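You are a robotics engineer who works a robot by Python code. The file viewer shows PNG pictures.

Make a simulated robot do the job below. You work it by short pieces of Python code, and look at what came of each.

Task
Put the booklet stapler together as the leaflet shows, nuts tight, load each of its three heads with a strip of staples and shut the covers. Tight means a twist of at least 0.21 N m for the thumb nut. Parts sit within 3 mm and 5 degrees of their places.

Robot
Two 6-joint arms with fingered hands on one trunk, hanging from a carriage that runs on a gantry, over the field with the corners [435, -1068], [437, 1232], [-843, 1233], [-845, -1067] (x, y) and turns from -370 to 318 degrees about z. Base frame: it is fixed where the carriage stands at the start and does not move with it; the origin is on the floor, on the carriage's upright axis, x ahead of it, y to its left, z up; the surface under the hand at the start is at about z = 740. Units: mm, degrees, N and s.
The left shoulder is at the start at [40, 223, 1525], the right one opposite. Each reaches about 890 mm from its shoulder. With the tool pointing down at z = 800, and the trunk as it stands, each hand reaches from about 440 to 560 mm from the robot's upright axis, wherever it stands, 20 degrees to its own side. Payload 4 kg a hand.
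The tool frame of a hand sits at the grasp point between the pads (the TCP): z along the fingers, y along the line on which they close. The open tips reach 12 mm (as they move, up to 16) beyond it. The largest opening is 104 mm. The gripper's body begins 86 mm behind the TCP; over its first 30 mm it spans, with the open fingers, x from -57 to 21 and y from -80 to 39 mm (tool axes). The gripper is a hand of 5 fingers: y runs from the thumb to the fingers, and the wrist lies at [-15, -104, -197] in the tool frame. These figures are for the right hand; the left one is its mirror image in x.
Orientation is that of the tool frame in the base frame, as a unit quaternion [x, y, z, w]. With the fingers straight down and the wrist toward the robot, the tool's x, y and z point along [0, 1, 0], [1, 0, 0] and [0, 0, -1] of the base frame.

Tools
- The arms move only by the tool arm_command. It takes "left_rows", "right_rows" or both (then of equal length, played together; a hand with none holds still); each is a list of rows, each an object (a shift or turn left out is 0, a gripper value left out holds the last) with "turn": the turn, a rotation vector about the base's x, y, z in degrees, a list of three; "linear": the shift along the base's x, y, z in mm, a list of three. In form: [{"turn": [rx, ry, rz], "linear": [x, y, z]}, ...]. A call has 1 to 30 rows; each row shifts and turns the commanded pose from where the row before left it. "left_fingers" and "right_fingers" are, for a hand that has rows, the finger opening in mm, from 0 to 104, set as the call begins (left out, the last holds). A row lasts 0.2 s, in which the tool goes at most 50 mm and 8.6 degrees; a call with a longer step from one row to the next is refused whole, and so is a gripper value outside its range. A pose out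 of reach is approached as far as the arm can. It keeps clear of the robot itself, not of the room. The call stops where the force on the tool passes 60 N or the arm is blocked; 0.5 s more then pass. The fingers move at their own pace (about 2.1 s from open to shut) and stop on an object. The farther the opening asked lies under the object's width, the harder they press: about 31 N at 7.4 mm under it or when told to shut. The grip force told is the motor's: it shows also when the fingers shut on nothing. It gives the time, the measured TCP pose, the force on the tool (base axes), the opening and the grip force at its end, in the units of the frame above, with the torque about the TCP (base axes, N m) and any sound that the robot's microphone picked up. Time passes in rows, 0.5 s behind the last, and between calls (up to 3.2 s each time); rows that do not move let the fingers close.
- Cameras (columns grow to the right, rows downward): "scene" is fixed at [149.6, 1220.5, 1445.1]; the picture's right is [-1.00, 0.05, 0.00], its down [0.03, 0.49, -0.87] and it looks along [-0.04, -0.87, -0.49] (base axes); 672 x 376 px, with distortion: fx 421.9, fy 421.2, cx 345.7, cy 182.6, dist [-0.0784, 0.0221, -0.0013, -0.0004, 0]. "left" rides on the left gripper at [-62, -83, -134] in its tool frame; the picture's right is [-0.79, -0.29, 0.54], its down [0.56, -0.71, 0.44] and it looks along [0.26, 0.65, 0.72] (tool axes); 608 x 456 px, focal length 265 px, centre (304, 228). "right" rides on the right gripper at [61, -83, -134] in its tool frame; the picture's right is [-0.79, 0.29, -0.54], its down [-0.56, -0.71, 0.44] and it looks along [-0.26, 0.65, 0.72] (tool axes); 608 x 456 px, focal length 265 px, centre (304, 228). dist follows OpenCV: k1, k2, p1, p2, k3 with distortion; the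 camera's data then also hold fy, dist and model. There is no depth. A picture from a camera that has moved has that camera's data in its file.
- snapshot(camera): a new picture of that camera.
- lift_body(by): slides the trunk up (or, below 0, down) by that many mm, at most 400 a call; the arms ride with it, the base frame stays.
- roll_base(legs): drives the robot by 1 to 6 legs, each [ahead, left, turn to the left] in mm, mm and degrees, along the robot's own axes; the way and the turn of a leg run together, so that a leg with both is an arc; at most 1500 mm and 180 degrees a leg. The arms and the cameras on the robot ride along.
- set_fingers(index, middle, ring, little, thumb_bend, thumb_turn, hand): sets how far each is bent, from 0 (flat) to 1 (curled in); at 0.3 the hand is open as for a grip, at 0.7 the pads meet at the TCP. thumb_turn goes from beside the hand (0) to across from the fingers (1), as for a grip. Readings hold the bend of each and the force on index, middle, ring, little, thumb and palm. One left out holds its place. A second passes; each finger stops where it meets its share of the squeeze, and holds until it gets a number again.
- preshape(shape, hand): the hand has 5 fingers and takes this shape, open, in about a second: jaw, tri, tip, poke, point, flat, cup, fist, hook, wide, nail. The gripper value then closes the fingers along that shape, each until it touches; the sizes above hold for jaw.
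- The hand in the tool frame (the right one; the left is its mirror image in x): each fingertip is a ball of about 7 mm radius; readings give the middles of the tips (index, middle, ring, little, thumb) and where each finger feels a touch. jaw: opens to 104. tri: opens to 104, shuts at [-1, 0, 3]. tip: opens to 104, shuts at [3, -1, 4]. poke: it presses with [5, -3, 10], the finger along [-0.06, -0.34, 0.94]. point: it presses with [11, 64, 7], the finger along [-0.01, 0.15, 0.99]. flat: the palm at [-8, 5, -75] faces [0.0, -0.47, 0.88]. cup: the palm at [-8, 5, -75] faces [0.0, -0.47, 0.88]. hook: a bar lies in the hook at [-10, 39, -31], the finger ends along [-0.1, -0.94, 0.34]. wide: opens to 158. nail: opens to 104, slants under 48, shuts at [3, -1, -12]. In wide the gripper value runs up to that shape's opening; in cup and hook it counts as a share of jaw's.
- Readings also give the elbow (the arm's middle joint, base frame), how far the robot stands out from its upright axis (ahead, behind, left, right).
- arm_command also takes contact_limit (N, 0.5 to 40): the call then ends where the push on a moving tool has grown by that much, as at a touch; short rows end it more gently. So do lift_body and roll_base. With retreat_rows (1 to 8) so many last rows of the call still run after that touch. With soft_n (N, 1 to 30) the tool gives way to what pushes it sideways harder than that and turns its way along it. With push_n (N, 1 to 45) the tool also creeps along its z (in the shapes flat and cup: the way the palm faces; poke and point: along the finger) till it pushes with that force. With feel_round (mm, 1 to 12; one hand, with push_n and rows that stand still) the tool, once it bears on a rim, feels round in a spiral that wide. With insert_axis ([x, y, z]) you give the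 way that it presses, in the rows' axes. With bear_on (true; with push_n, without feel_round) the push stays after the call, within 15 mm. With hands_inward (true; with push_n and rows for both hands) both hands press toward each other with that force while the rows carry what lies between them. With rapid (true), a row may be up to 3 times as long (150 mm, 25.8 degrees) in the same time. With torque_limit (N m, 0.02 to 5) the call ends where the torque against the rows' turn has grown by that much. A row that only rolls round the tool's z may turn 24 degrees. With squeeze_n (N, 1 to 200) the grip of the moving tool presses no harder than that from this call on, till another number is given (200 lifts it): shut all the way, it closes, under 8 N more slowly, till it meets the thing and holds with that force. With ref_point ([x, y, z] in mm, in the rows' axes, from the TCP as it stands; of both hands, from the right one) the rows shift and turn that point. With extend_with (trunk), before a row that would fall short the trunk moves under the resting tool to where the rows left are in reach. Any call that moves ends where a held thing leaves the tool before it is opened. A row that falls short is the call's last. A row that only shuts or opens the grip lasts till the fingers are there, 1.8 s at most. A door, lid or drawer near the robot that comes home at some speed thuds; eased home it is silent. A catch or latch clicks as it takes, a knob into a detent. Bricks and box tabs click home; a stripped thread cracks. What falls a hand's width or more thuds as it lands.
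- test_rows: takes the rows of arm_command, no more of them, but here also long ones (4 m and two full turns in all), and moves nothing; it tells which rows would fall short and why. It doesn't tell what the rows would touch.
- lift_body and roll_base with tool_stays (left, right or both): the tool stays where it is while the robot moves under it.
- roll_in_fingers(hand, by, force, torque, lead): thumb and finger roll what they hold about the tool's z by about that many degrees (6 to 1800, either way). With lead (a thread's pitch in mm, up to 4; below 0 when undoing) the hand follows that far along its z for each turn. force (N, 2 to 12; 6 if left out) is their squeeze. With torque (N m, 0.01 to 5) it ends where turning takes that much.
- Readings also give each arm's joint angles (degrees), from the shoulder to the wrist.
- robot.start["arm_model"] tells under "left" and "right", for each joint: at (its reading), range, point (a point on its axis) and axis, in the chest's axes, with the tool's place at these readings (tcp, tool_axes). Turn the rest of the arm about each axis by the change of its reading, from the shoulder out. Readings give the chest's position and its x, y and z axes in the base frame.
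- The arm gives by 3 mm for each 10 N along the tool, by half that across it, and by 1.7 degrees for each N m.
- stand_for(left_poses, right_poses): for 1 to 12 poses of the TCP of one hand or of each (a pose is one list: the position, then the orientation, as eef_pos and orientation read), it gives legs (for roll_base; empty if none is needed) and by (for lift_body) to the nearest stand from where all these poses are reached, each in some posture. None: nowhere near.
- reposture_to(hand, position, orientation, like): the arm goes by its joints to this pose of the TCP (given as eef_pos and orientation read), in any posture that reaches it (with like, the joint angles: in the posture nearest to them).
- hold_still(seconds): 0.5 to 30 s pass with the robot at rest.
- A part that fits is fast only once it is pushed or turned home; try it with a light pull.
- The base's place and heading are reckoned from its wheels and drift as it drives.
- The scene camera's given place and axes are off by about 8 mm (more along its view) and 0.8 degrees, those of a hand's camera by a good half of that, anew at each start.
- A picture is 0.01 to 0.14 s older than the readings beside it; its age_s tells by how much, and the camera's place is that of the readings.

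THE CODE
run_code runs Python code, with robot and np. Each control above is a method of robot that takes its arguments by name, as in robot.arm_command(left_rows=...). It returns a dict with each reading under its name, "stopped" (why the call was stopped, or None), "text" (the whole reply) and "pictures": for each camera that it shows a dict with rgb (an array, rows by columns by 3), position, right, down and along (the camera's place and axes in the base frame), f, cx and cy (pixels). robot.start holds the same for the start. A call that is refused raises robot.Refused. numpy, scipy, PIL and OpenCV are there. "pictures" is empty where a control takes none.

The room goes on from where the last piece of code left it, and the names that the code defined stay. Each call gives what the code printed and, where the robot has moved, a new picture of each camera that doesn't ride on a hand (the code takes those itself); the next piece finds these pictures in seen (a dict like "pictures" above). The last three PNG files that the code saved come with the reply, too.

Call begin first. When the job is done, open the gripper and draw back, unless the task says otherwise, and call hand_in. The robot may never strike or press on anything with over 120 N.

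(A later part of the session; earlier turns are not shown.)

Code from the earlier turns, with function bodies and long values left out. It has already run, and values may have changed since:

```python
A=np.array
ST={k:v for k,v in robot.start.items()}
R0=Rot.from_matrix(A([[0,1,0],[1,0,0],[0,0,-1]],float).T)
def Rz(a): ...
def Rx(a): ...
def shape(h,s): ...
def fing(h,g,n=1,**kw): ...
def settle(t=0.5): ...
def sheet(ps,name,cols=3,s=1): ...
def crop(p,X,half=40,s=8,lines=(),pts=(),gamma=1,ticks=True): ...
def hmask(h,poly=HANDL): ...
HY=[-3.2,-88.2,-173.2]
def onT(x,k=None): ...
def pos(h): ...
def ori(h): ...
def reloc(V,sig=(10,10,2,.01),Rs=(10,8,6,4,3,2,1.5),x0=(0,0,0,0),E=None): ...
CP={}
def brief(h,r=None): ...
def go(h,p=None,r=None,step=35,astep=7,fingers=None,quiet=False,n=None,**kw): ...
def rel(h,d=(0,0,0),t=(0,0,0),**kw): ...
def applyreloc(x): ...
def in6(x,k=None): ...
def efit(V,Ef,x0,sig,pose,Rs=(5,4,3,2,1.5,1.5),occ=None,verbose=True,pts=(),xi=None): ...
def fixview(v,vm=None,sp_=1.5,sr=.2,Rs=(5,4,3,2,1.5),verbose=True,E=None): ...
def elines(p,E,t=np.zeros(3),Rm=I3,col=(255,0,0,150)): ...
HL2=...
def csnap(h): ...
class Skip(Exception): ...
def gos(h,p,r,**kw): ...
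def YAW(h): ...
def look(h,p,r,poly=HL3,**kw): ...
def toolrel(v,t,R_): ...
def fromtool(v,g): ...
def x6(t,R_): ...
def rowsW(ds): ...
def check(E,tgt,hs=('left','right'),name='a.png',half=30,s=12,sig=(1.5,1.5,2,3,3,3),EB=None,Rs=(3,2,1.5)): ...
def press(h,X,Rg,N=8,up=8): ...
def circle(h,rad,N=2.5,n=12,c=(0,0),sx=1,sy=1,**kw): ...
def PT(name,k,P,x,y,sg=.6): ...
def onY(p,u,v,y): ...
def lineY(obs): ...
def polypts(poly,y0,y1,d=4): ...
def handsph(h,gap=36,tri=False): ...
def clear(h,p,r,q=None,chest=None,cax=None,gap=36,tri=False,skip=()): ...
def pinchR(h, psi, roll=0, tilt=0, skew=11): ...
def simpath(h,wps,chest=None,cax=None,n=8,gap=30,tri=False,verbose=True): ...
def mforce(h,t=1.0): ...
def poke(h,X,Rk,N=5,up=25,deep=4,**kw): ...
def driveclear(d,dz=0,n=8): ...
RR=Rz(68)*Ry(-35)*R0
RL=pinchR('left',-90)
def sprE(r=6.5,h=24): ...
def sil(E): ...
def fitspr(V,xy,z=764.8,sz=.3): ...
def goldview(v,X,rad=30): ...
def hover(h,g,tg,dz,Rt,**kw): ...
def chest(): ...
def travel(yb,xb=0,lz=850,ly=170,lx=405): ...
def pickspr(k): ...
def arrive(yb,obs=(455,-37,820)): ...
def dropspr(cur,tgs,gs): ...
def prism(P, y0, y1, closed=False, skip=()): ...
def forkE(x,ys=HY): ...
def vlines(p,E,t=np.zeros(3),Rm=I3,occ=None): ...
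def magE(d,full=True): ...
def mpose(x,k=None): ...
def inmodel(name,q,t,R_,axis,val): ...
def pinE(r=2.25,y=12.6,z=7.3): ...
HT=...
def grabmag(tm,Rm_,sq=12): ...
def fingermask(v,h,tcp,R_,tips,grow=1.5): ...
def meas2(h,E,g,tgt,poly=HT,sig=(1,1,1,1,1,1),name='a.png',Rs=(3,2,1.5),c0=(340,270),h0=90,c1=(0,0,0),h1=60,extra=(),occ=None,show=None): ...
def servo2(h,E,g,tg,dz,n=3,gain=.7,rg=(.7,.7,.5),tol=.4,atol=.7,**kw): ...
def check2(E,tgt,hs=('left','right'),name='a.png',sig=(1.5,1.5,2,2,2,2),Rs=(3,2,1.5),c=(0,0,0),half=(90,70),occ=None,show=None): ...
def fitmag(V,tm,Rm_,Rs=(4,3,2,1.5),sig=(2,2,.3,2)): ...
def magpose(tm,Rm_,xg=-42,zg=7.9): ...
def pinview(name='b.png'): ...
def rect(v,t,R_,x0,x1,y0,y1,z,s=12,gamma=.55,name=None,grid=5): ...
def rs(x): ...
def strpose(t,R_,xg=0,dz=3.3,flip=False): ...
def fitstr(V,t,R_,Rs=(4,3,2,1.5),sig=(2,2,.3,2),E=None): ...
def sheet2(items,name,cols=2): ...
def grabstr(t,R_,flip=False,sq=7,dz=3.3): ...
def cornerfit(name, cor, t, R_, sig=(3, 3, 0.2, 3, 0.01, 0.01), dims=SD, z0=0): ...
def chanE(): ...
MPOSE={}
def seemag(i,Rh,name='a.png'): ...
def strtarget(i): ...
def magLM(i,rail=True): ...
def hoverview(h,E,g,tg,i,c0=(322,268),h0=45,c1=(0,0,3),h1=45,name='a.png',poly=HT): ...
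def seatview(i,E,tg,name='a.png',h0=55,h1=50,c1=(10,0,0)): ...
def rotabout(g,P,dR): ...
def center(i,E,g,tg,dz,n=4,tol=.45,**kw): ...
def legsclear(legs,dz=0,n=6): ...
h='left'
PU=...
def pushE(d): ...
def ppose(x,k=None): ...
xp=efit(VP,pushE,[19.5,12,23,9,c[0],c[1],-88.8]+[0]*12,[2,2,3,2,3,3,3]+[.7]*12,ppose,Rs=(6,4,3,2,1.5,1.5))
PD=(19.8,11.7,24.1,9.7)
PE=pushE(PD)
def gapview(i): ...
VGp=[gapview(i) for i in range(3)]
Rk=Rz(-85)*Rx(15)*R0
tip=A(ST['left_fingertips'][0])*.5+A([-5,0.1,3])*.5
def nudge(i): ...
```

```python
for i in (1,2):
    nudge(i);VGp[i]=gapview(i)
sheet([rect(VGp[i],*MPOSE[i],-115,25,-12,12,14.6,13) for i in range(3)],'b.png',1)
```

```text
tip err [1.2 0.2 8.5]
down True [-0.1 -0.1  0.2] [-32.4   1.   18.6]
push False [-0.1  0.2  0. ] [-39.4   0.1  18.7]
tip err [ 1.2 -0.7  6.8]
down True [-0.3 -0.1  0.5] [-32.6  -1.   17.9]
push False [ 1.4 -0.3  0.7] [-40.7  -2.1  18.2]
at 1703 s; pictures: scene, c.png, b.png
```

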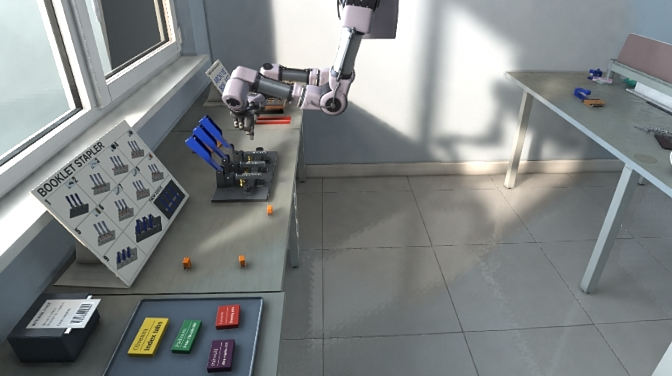

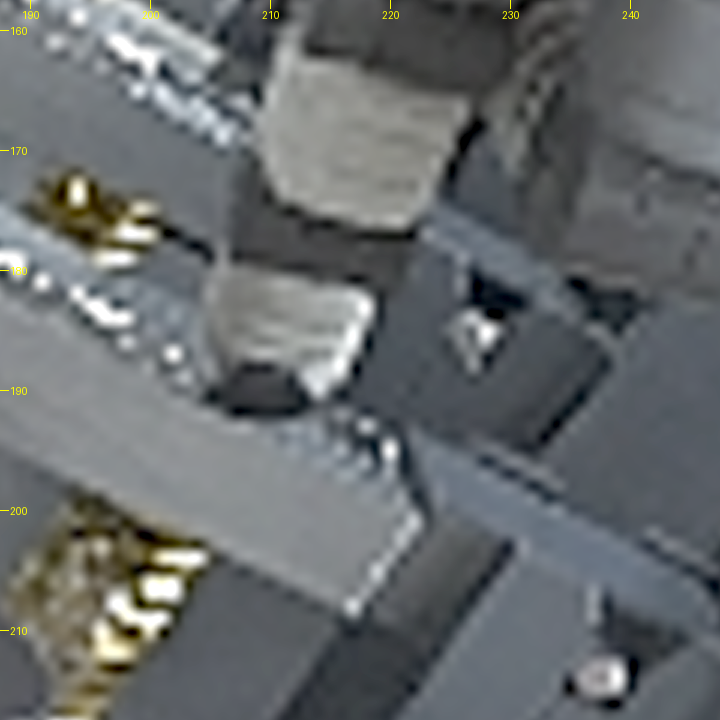

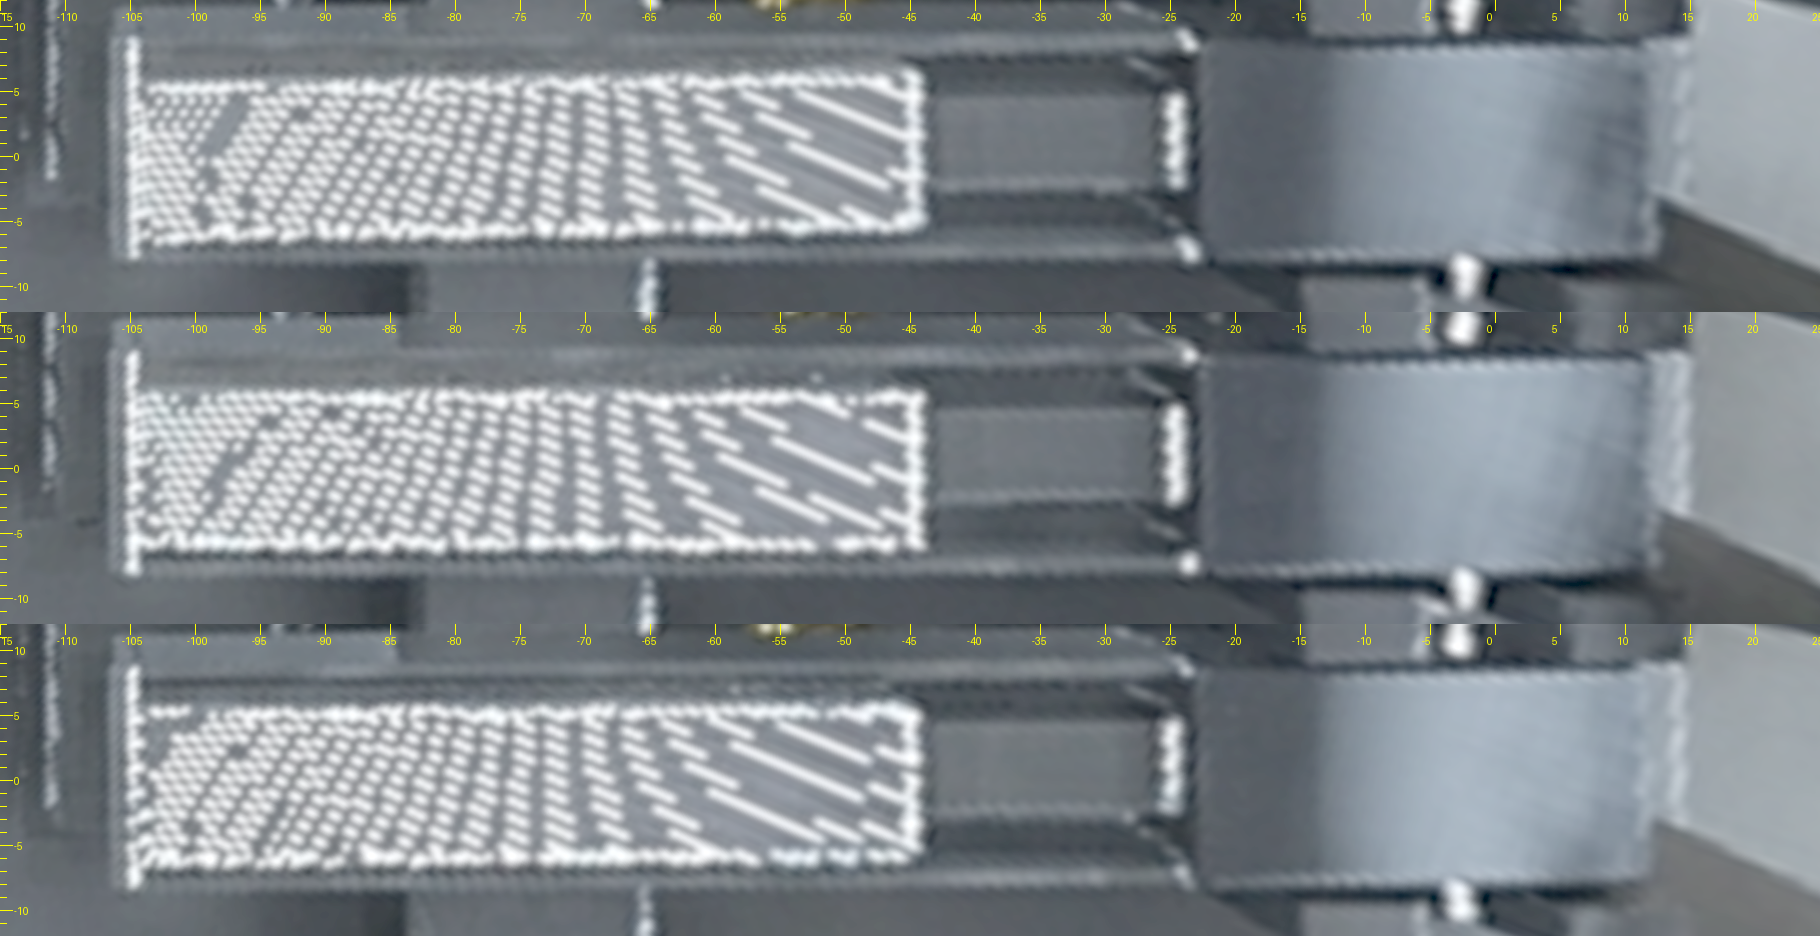

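```python
shape(h,'tip');fing(h,24,3,quiet=True)
GP=A([-2.9,-0.8,3.5])
def ptarget(i):
    t,R_=MPOSE[i];return t+R_.apply([-33.2,0.15,1.9]),R_
for roll_ in (0,8,15):
    Rt=pinchR(h,-90,roll_,0,15);pt=ptarget(1)[0]+[0,0,19.6]-Rt.apply(GP)
    print(roll_,clear(h,pt,Rt,gap=24),clear(h,pt+[0,0,18],Rt,gap=10))
def pushpose(t,R_,roll_=8):
    psi=(R_.as_euler('ZYX',degrees=True)[0]+90+90)%180-90
    Rg=pinchR(h,psi,roll_,0,15);return t+[0,0,19.6]-Rg.apply(GP),Rg,psi
def fitpush(V,t,R_,Rs=(6,4,3,2,1.5),sig=(3,3,.3,3)):
    x=efit(V,PE,[*t,R_.as_euler('ZYX',degrees=True)[0]],sig,onT,Rs=Rs);return onT(x)
def seepush(k):
    t,R_=PU[k];pg,Rg,psi=pushpose(t,R_)
    wp=[(pg+[0,0,80],Rg),(pg+[0,0,22],Rg),(pg,Rg)]
    w=simpath(h,wp,gap=24);assert w[:,0].max()<1 and w[:,2].min()>-10.5
    gos(h,*wp[0],quiet=True)
    va=look(h,pg+[0,0,45],Rg,step=15);v=look(h,*wp[1],step=10)
    t,R_=fitpush([va],t,R_,Rs=(8,6,4,3,2));t,R_=fitpush([v,va],t,R_,Rs=(3,2,1.5),sig=(2,2,.5,2))
    sheet([crop(w,t+[0,0,12],34,12,elines(w,PE,t,R_,col=(0,0,255,200)),gamma=.8) for w in(va,v)],'a.png',2)
    return t,R_
travel(-160,xb=-70)
t,R_=seepush('p3')
```

```text
0 {'covers': (12, 55), 'forks': (11, 0), 'leaf': (185, 48), 'wall': (318, 56), 'nuts': (95, 4), 'plate': (35, 15), 'table': (65, 0)} {'covers': (15, 52), 'forks': (22, 0), 'leaf': (192, 48), 'wall': (318, 56), 'nuts': (108, 4), 'plate': (50, 0), 'table': (83, 0)}
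8 {'covers': (23, 53), 'forks': (11, 0), 'leaf': (194, 48), 'wall': (329, 53), 'nuts': (94, 23), 'plate': (35, 15), 'table': (65, 0)} {'covers': (26, 50), 'forks': (22, 0), 'leaf': (201, 48), 'wall': (329, 53), 'nuts': (107, 4), 'plate': (50, 0), 'table': (83, 0)}
15 {'covers': (32, 52), 'forks': (11, 0), 'leaf': (195, 15), 'wall': (339, 53), 'nuts': (92, 23), 'plate': (35, 15), 'table': (66, 0)} {'covers': (35, 50), 'forks': (22, 0), 'leaf': (203, 15), 'wall': (339, 53), 'nuts': (106, 4), 'plate': (50, 0), 'table': (83, 0)}
{'left': {'covers': 59, 'forks': 67, 'leaf': 249, 'wall': 357, 'nuts': 70, 'plate': 71, 'table': 110}, 'right': {'covers': 145, 'forks': 129, 'leaf': 365, 'wall': 363, 'nuts': 84, 'plate': 98, 'table': 123}}
base [-66.6, -159.8, -1.0] [-68.9, -157.7, 1325.6] None L [337.1  10.9 849. ] R [ 341.9 -213.1  876.2]
[320.9 153.9 844.2] [-15.4  -2.1   0.  117.2 -19.6 -65.9  15.3] e 0 margin 17 q2 -2 q6 66 jump 13 clear 67.0
[320.9 153.9 786.2] [-16.2  -1.5   0.  106.6 -21.4 -55.3  20.1] e 0 margin 21 q2 -2 q6 55 jump 1 clear 46.0
[320.9 153.9 764.2] [-16.   -1.3   0.  102.1 -22.4 -51.3  22.1] e 0 margin 22 q2 -1 q6 51 jump 1 clear 24.0
fit [320.77, 151.63, 740.65, -88.58] sd [0.2, 0.29, 0.3, 1.29] n 47 / 47 med 0.29
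fit [320.69, 151.8, 740.43, -88.2] sd [0.23, 0.32, 0.48, 0.98] n 87 / 88 med 0.26
at 1716 s; pictures: scene, a.png
```

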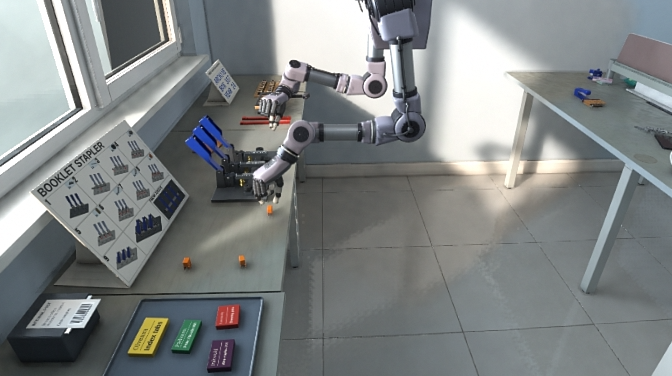

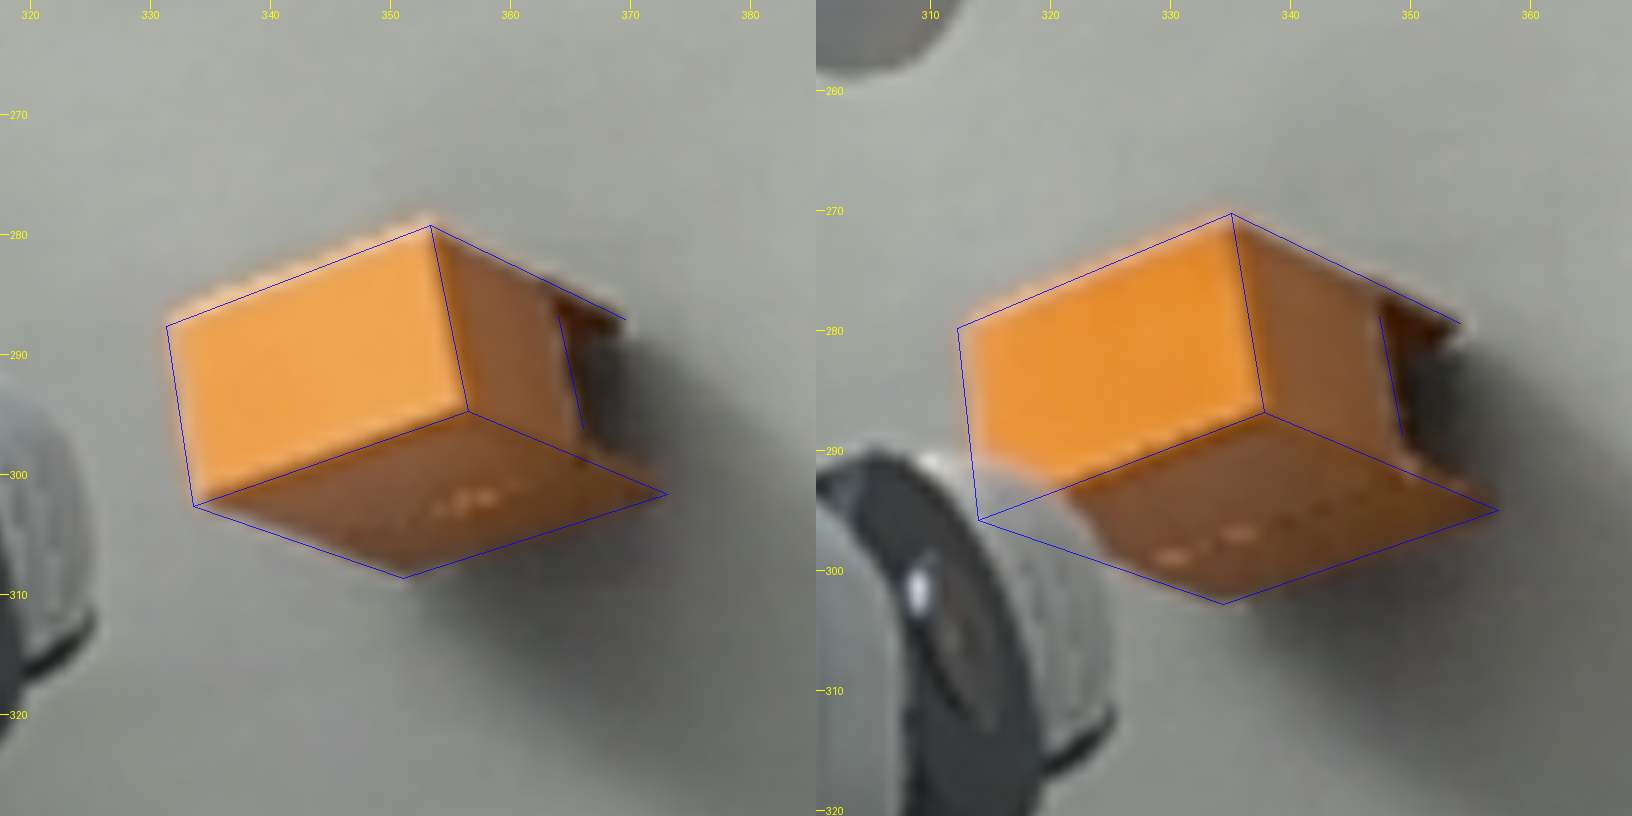

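```python
def grabpush(t,R_,sq=11):
    t=A([t[0],t[1],740.6]);pg,Rg,psi=pushpose(t,R_);Ro=Rz(psi+90)
    gos(h,pg+[0,0,14],Rg,step=6,quiet=True)
    r=go(h,pg,Rg,step=2.5,contact_limit=2.5,quiet=True)
    if r['stopped']: brief(h,r);raise Skip('touched on the way down')
    fing(h,0,10,squeeze_n=4,quiet=True);fing(h,0,4,squeeze_n=sq)
    settle();v=csnap(h);v['mask']=hmask(h,HL2)
    print(ST['left_fingertips'],ST['left_touch'])
    x=efit([v],PE,x6(t,Ro),(1.5,1.5,.3,4,2,3),in6,Rs=(4,3,2,1.5));g1=toolrel(v,*in6(x))
    rel(h,(0,0,22),step=4,quiet=True);settle()
    v2=csnap(h);v2['mask']=hmask(h,HL2)
    x=efit([v2],PE,x6(*fromtool(v2,g1)),(1,1,.3,3,2,2),in6,Rs=(3,2,1.5));g2=toolrel(v2,*in6(x))
    print(g1[0],g2[0],(g2[1].inv()*R0.inv()).as_euler('ZYX',degrees=True))
    sheet2([(w,crop(w,(310,275),34,12,elines(w,PE,*fromtool(w,g),col=(0,0,255,200)),gamma=.8)) for w,g in((v,g1),(v2,g2))],'a.png')
    return g2,v2
gp,v2=grabpush(t,R_)
```

```text
l p=[320.8 154.6 764.5] ZYX=[16.3 -2.2  7.7] F=[-0.1  0.5  0.1] T=[0.01, -0.02, -0.03] gap=5.6 gf=10.9 ff=[11.0, 0.0, 0.1, 0.0, 10.9, 0.0]
[[-6.8, 7.7, 4.3], [9.2, -1.8, -57.6], [26.7, -3.8, -64.4], [43.1, -6.3, -70.0], [0.8, -13.2, 2.9]] [[-4.9, 4.7, 4.1], None, None, None, [-0.4, -7.6, 3.1]]
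fit [319.83, 152.7, 740.61, 87.93, 0.55, 1.4] sd [0.38, 0.59, 0.3, 1.8, 1.26, 1.03] n 40 / 42 med 0.22
fit [319.48, 151.69, 762.35, 89.62, 0.14, 0.79] sd [0.35, 0.54, 0.29, 1.51, 1.15, 0.94] n 40 / 43 med 0.25
[-4.5 -2.9 23.9] [-5.  -2.5 23.9] [-73.2  -3.    7.6]
at 1725 s; pictures: scene, a.png
```

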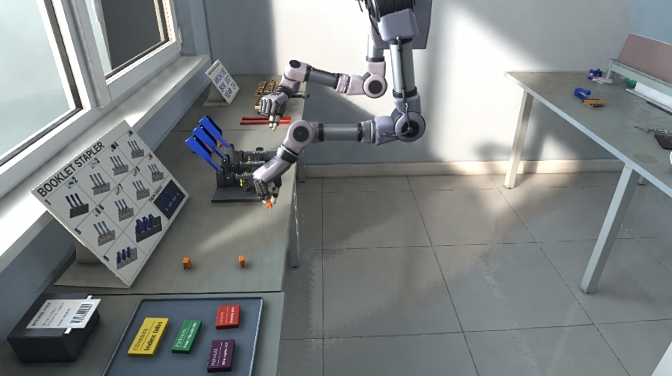

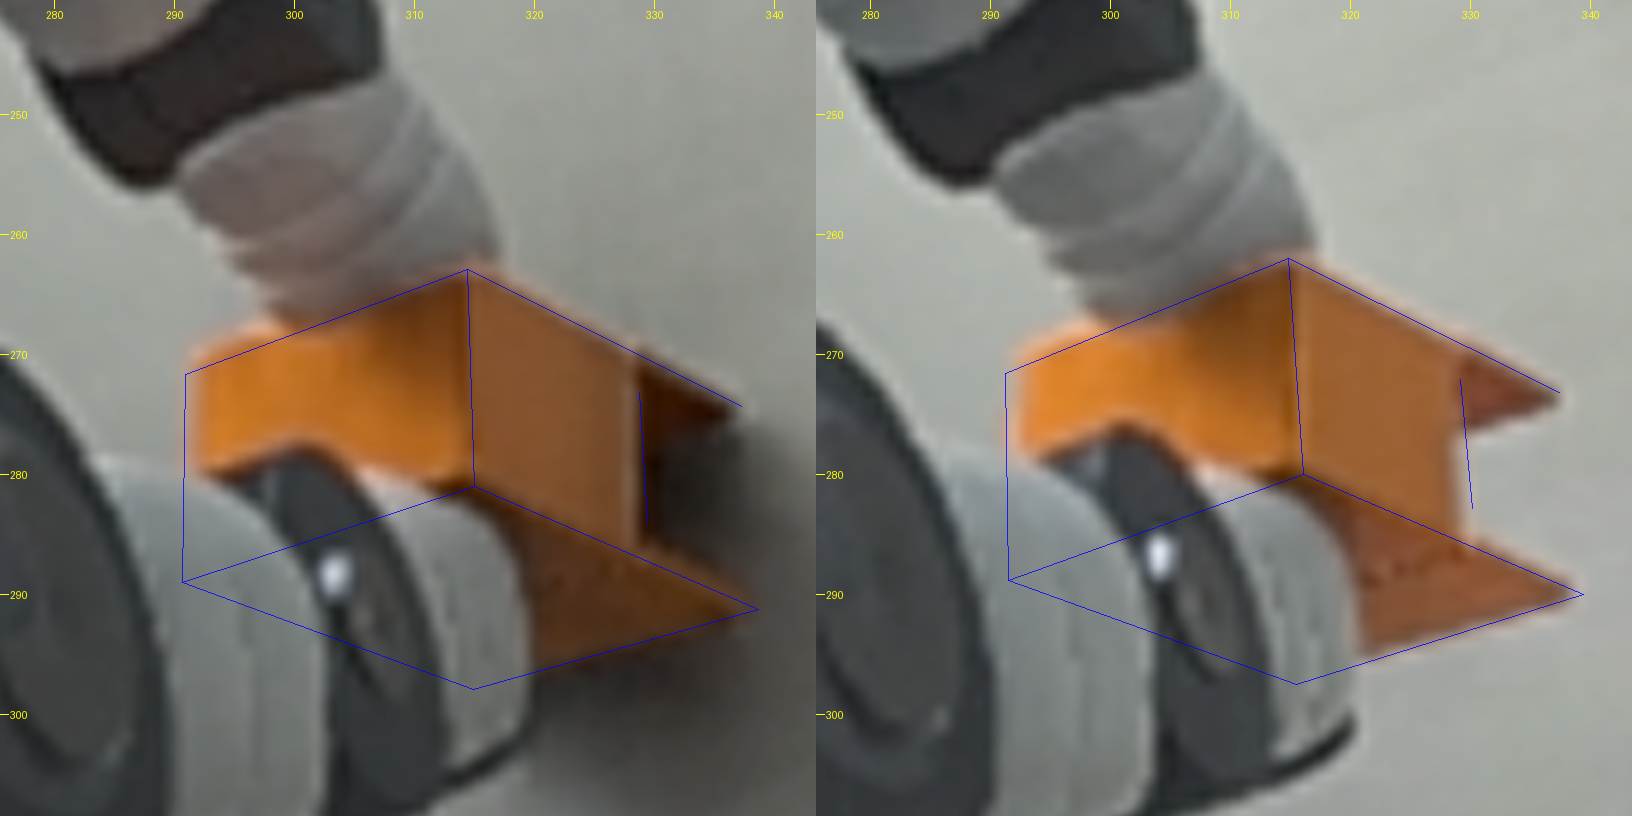

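```python
print(pos('left'),ori('left').as_euler('ZYX',degrees=True),gp[0],gp[1].as_quat())
```

```text
[320.  154.3 786.6] [106.6  -7.7 177.7] [-5.  -2.5 23.9] [ 1.   0.1  0.1 -0. ]
at 1725 s; pictures: none, as the robot has not moved
```

```python
h='left'
p=CP[h][0];gos(h,(p[0],p[1],865),CP[h][1],step=15,quiet=True)
Rp=gp[1].inv();b=chest();print(b)
w=simpath(h,[(A([b[0]+405,b[1]+200,865]),Rp)],gap=12)
print(ST['left_fingertips'],ST['left_opening'] if 'left_opening' in ST else [k for k in ST if k.startswith('left')])
```

```text
[ -68.8 -158.  1323.5]
[336.2  42.  865. ] [ -4.2   9.9   0.  119.8  44.2 -90.3 -61.6] e 0 margin 18 q2 -1 q6 69 jump 11 clear 85.0
[[-6.0, 8.5, 5.3], [9.8, -1.7, -59.2], [27.1, -4.0, -65.4], [42.4, -6.5, -71.6], [-0.5, -12.0, 2.8]] ['left_eef_pos', 'left_orientation', 'left_force', 'left_ft_torque', 'left_finger_gap', 'left_gripper_force', 'left_shape', 'left_bend', 'left_finger forces', 'left_fingertips', 'left_joint angles', 'left_elbow', "left joints allow a turn about the tool's z of", 'left hand out of reach, approached as far as the arm can', 'left_mean force', 'left_touch']
at 1727 s; pictures: scene
```

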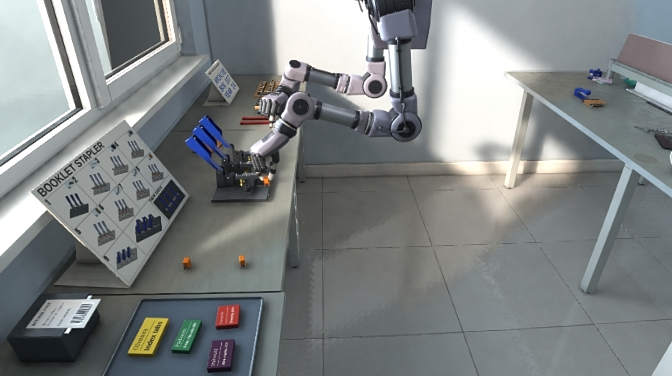

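```python
gos(h,A([b[0]+405,b[1]+200,865]),Rp,quiet=True)
travel(-345,0,865)
settle();V=[csnap('left'),csnap('right')]
x=reloc(V);applyreloc(x)
b=chest();p=A([458,b[1]-35,820]);w=simpath('right',[(p,RR)],gap=20);assert w[:,5].min()>12
gos('right',p,RR,quiet=True)
i=2;tg=ptarget(i);print(tg[0])
Rt=tg[1]*gp[1].inv();pt=tg[0]-Rt.apply(gp[0])
w=simpath(h,[(pt+[-15,0,50],Rt),(pt+[0,0,25],Rt),(pt,Rt)],gap=24)
print(clear(h,pt,Rt,gap=24))
```

```text
{'left': {'covers': 72, 'forks': 73, 'leaf': 261, 'wall': 360, 'nuts': 73, 'plate': 86, 'table': 125}, 'right': {'covers': 145, 'forks': 129, 'leaf': 362, 'wall': 360, 'nuts': 83, 'plate': 98, 'table': 122}}
base [-0.6, -346.5, -1.1] [-1.8, -344.6, 1324.5] None L [ 404.4 -174.1  864.7] R [ 407.2 -398.8  874.7]
fit [-0.19, -1.5, 0.08, -0.0] sd [0.08, 0.09, 0.05, 0.01] n 650 / 724 med 0.26
TW [-0.1 -1.3  0.6] -0.03
[ 458.  -378.8  820. ] [  2.9  -4.4   0.   92.1  64.8 -71.8 -78.3] e 0 margin 19 q2 -4 q6 72 jump 3 clear 67.0
[ 433.7 -173.2  782.2]
[ 420.9 -173.9  856.6] [ -0.6   2.4   0.  115.1  37.6 -91.9 -65. ] e 0 margin 22 q2 2 q6 92 jump 1 clear 54.0
[ 435.9 -173.9  831.6] [  1.2   2.2   0.  108.5  37.4 -88.2 -68. ] e 0 margin 24 q2 2 q6 88 jump 1 clear 28.0
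[ 435.9 -173.9  806.6] [  0.8   2.    0.  104.4  37.4 -84.6 -70.8] e 0 margin 25 q2 2 q6 85 jump 1 clear 11.0
{'covers': (23, 53), 'forks': (11, 0), 'leaf': (249, 19), 'wall': (329, 53), 'nuts': (34, 0), 'plate': (35, 15), 'table': (67, 0)}
at 1735 s; pictures: scene
```

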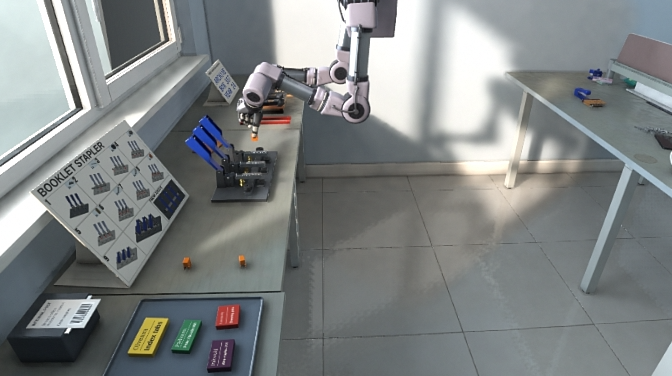

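```python
gos(h,pt+[-10,0,48],Rt,quiet=True,step=15)
gos(h,pt+[0,0,22],Rt,quiet=True,step=6)
cur,g2,vf=meas2(h,PE,gp,tg,poly=HL2,sig=(.7,.7,1,2,2,2),c0=(315,285),h0=56,c1=(0,0,3),h1=45,extra=())
```

```text
tool [-5.1 -2.8 23.4] [ 0.2 -0.7  0.4]  err [-0.53, -0.83, 21.36] [-0.4  0.7 -0.1] n 61 med 0.31 fix [0.  1.3 0.8] [-0.6 -0.2 -1.5]
at 1738 s; pictures: scene, a.png
```

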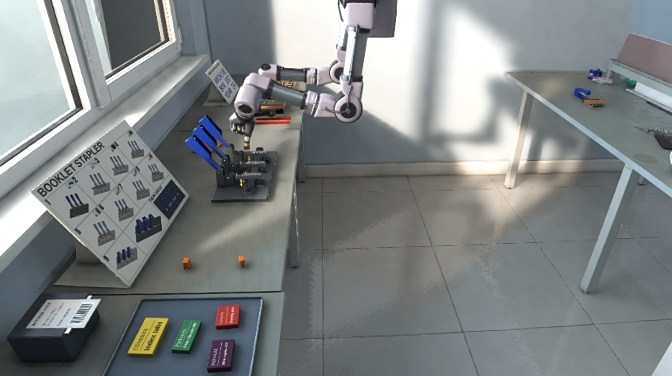

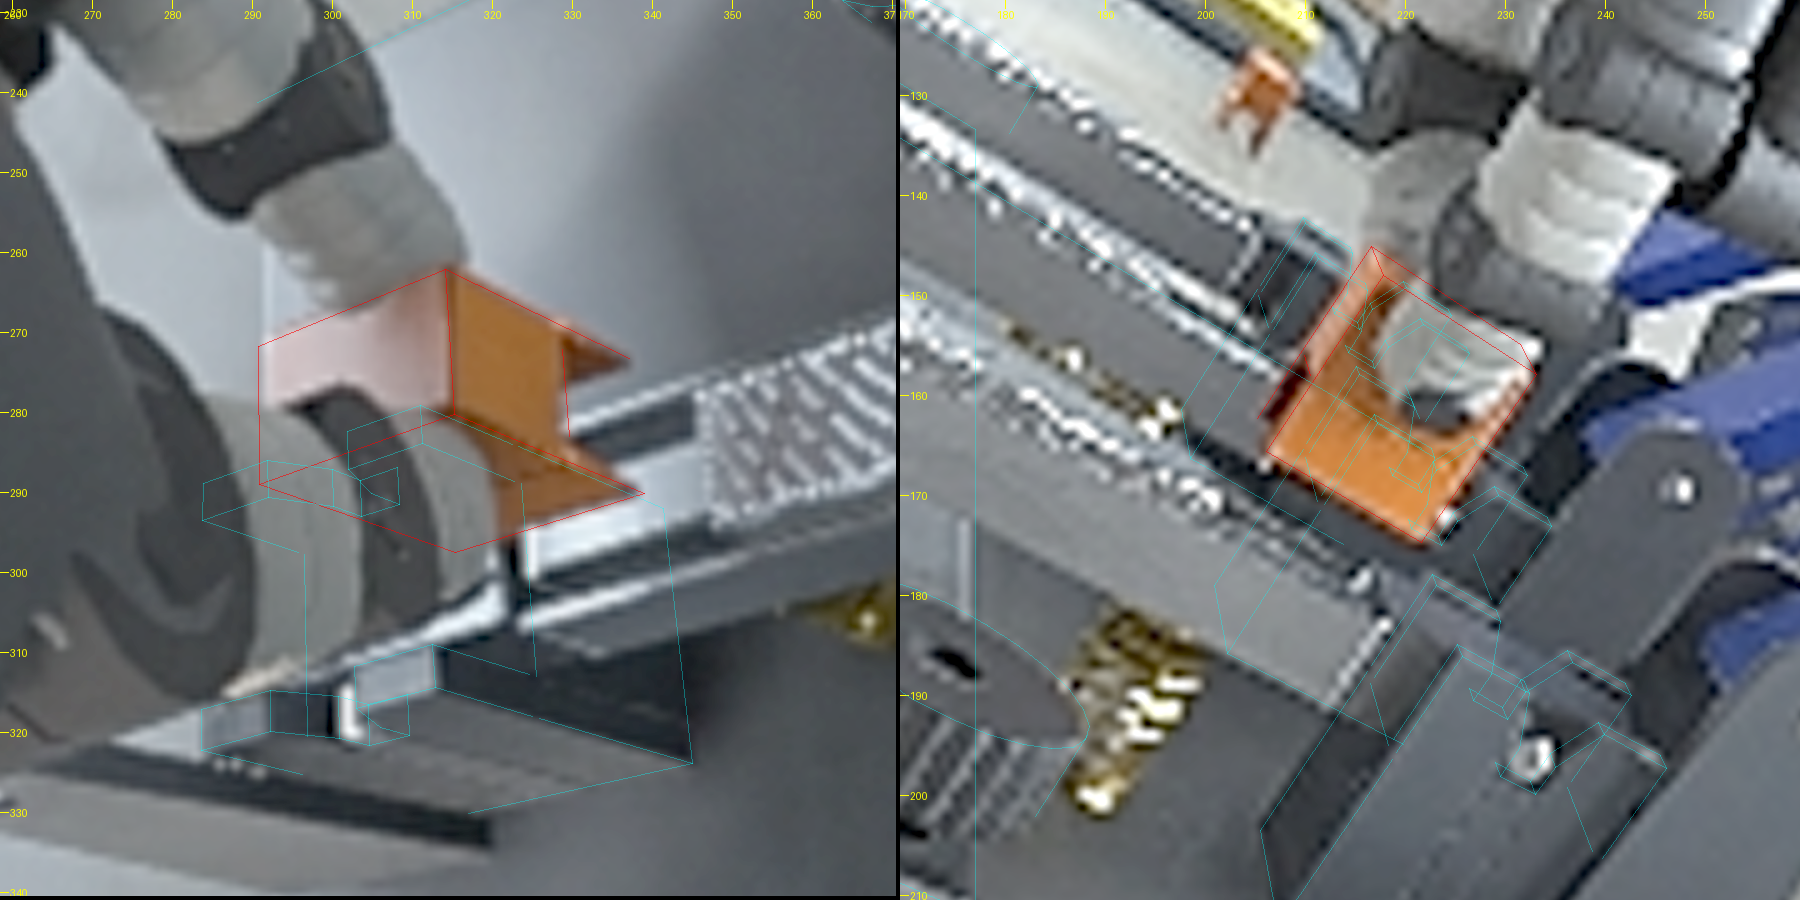

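```python
gp=g2
cur,g2,vf=servo2(h,PE,gp,tg,15.5,n=4,tol=.25,atol=.7,poly=HL2,sig=(.7,.7,.7,1.5,1.5,1.5),c0=(315,285),h0=56,c1=(0,0,3),h1=45)
```

```text
tool [-5.1 -2.8 23.3] [-0.1 -0.2  0.2]  err [-0.64, -0.81, 21.34] [-0.5  0.9 -0.1] n 63 med 0.27 fix [-0.   1.3  0.9] [-0.6 -0.1 -1.5]
  tool [-5.2 -2.8 23.3] [ 0.1 -0.2 -0.4]  err [0.52, -0.67, 16.3] [ 0.6  0.4 -0.1] n 63 med 0.25 fix [-0.1  2.   1.1] [-0.6 -0.1 -1.5]
  tool [-5.2 -2.9 23.5] [ 0.6 -0.1 -0.4]  err [-0.32, 0.85, 16.07] [ 0.1 -0.   0.9] n 62 med 0.28 fix [0.7 0.4 0.2] [-0.6 -0.1 -1.4]
  tool [-5.3 -2.7 23.4] [-0.1 -0.3 -0.3]  err [0.06, -0.2, 14.93] [-0.1  0.1 -0.3] n 62 med 0.3 fix [-0.2  1.   0.7] [-0.6 -0.1 -1.4]
at 1742 s; pictures: scene, a.png
```

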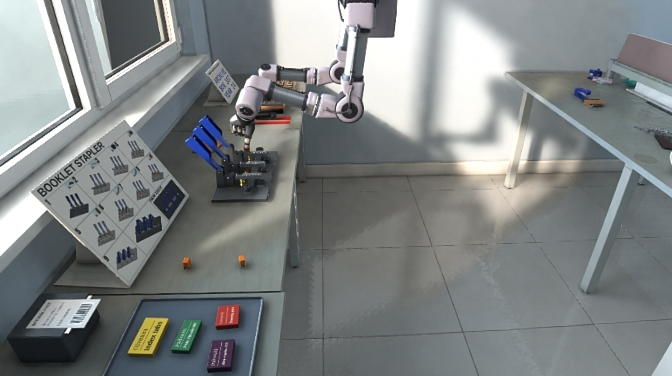

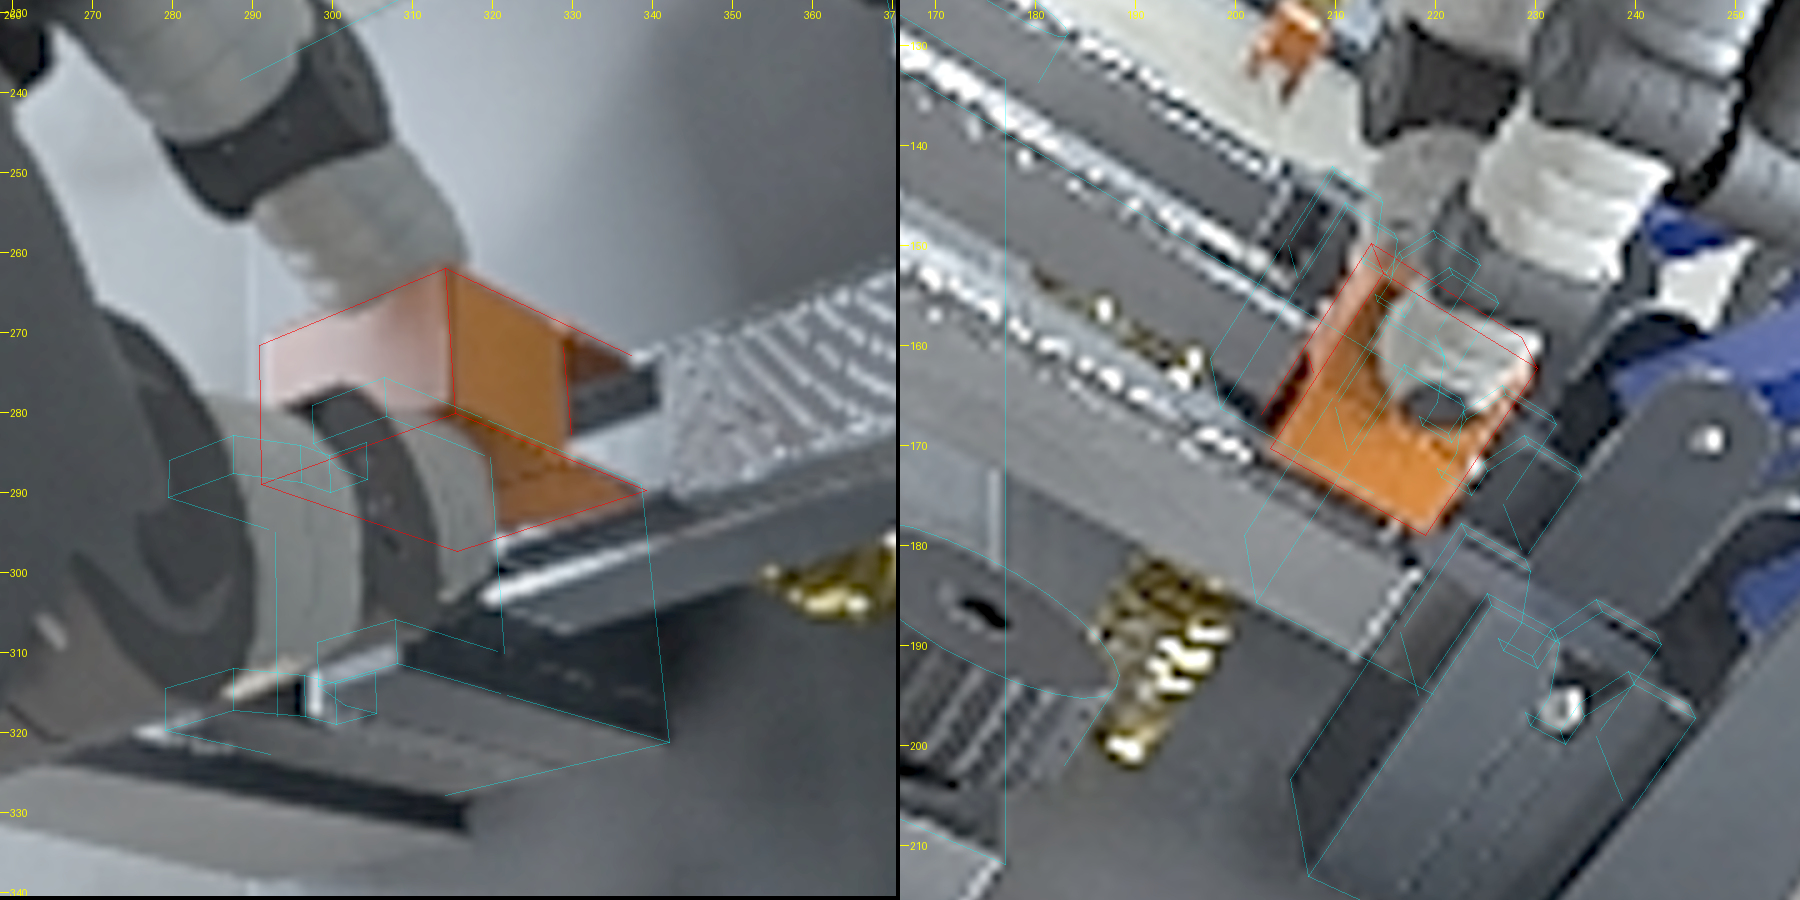

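```python
gp=g2
KW=dict(poly=HL2,sig=(.7,.7,.7,2,2,2),c0=(315,285),h0=56,c1=(0,0,3),h1=45)
f0=mforce(h,.6)
r=rel(h,(0,0,-9),step=.6,contact_limit=1.3,quiet=True);print(r['stopped'],mforce(h,.6)-f0)
cur,g2,vf=meas2(h,PE,gp,tg,**KW)
```

```text
stopped in row 16 (left hand): the force on the tool changed by as much as was asked; the commanded pose now lies on the row's line, as far along as the tool got [0.3 1.1 0.5]
  tool [-5.4 -3.3 23.3] [ 1.  -0.2 -0.5]  err [-0.34, 0.02, 6.25] [0.5 0.6 0.6] n 52 med 0.26 fix [0.5 1.8 0.8] [-0.6 -0.4 -1.5]
at 1747 s; pictures: scene, a.png
```

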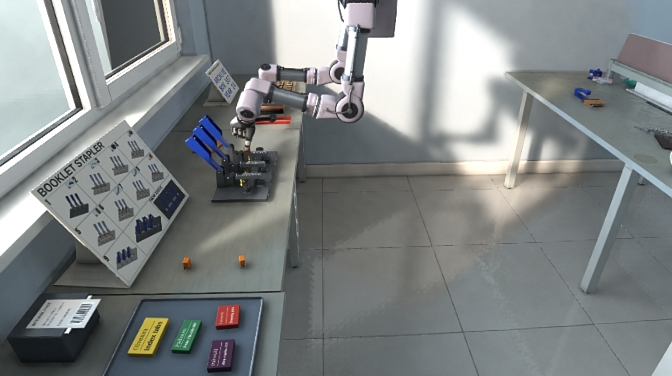

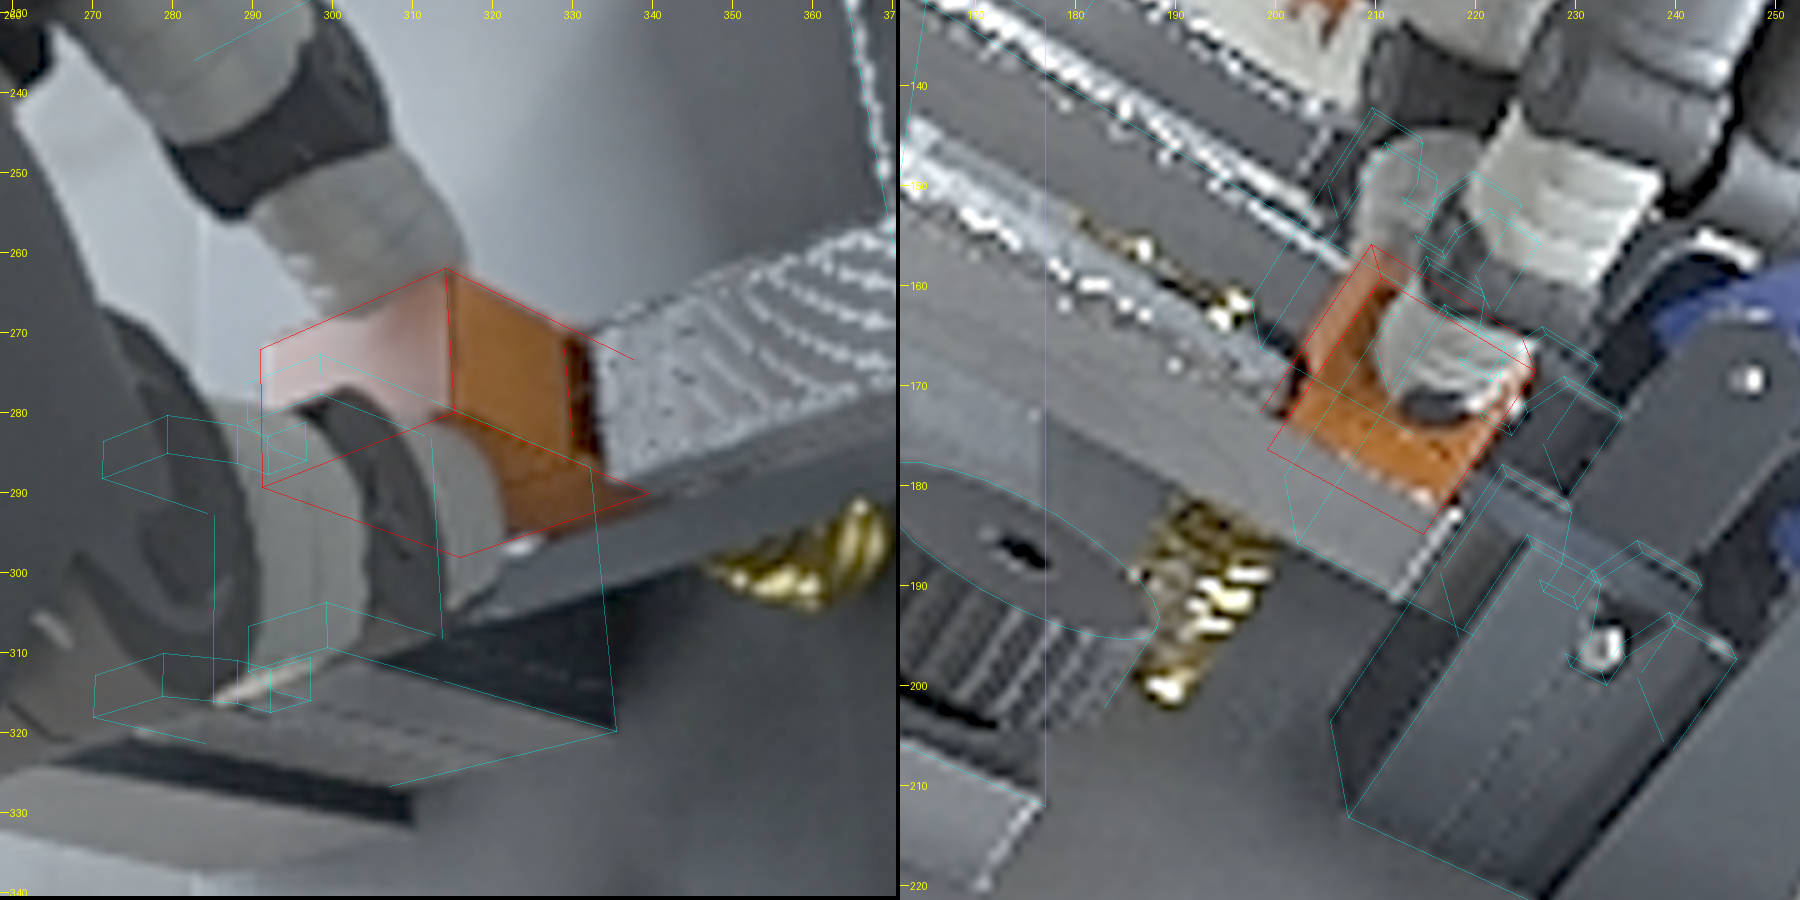

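```python
r=rel(h,(0.1,0.4,-7),step=.6,contact_limit=2.2,quiet=True);print(r['stopped'],mforce(h,.6)-f0)
cur,g2,vf=meas2(h,PE,g2,tg,**KW)
```

```text
stopped in row 12 (left hand): the force on the tool changed by as much as was asked; the commanded pose now lies on the row's line, as far along as the tool got [0.1 0.  1. ]
  tool [-5.6 -3.2 23.4] [ 0.5 -0.6 -1. ]  err [0.05, 0.24, 0.18] [1.6 1.4 0.8] n 46 med 0.45 fix [0.2 0.5 0.5] [-0.5 -0.1 -1.5]
at 1751 s; pictures: scene, a.png
```

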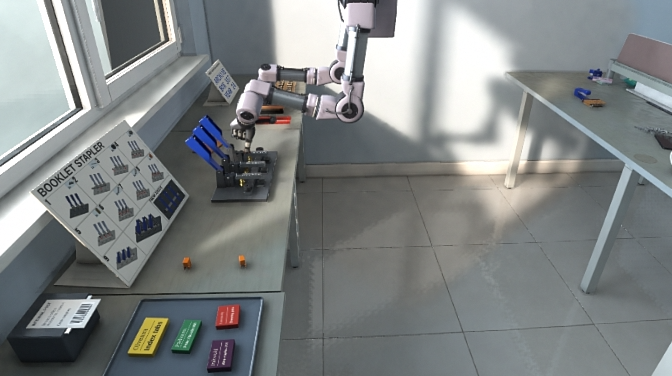

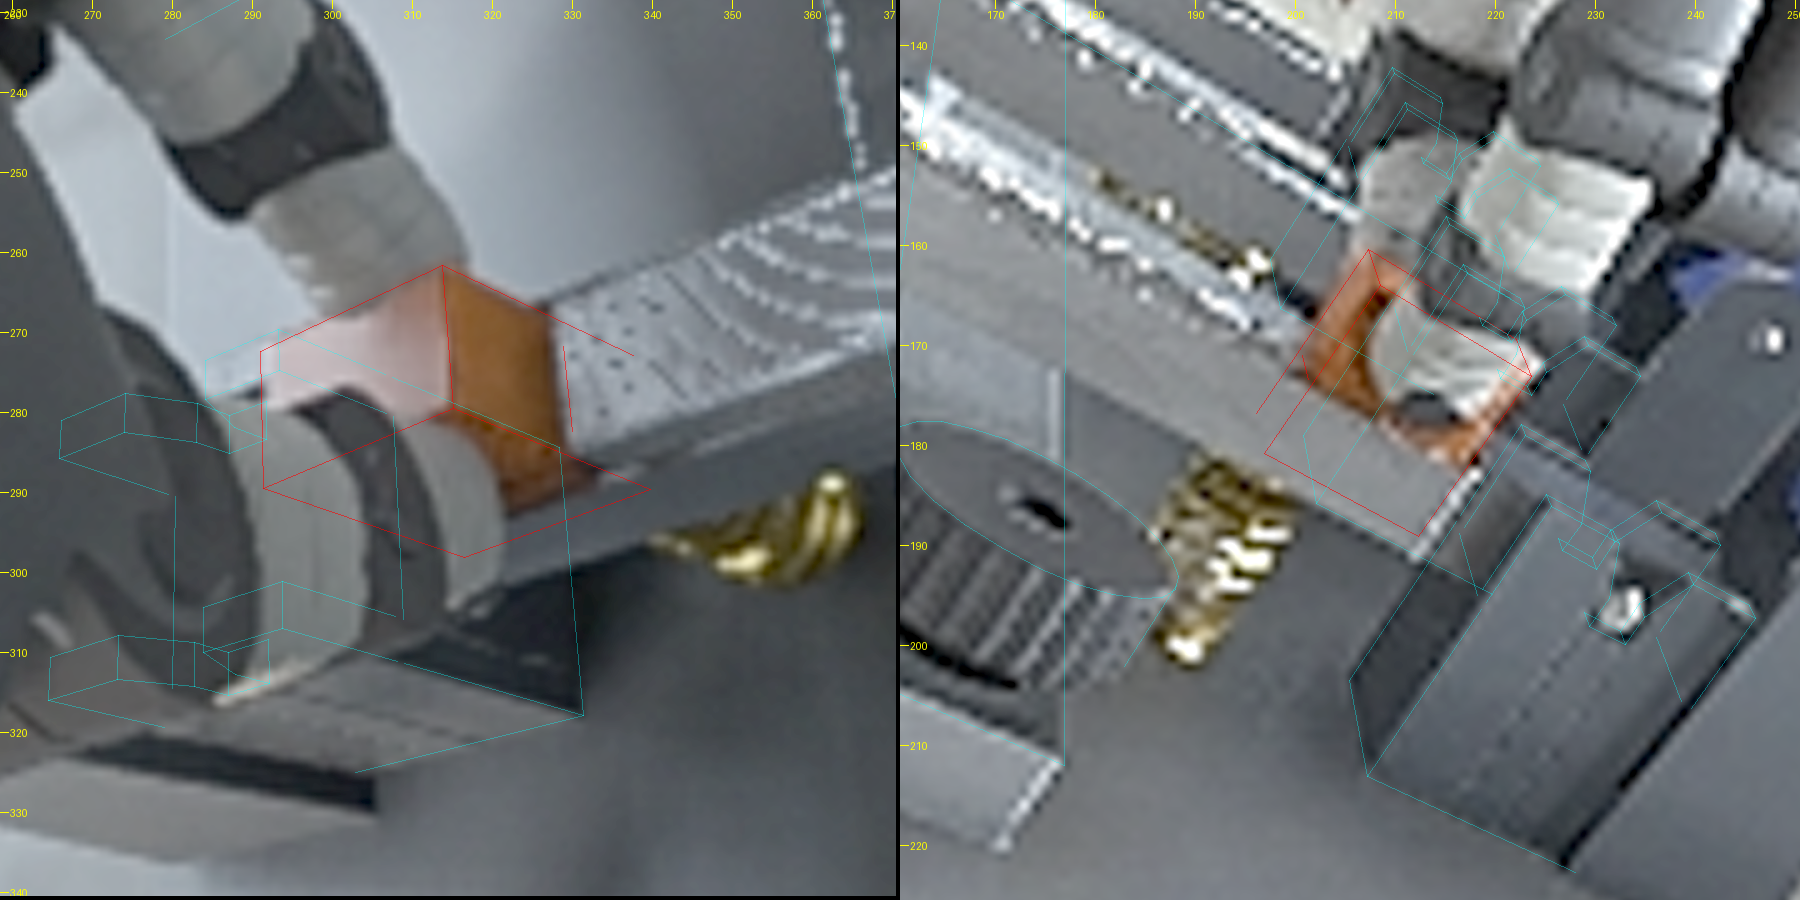

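```python
fing(h,24,5,quiet=True);print(mforce(h,.5)-f0)
rel(h,(0,0,25),step=5,quiet=True)
t_,R_=check2(PE,tg,c=(0,0,15),half=(50,45))
```

```text
[0.5 0.5 0.2]
check err [0.32, -0.54, 0.48] [ 0.8  0.3 -1.9] n 71 med 0.34
at 1756 s; pictures: scene, a.png
```

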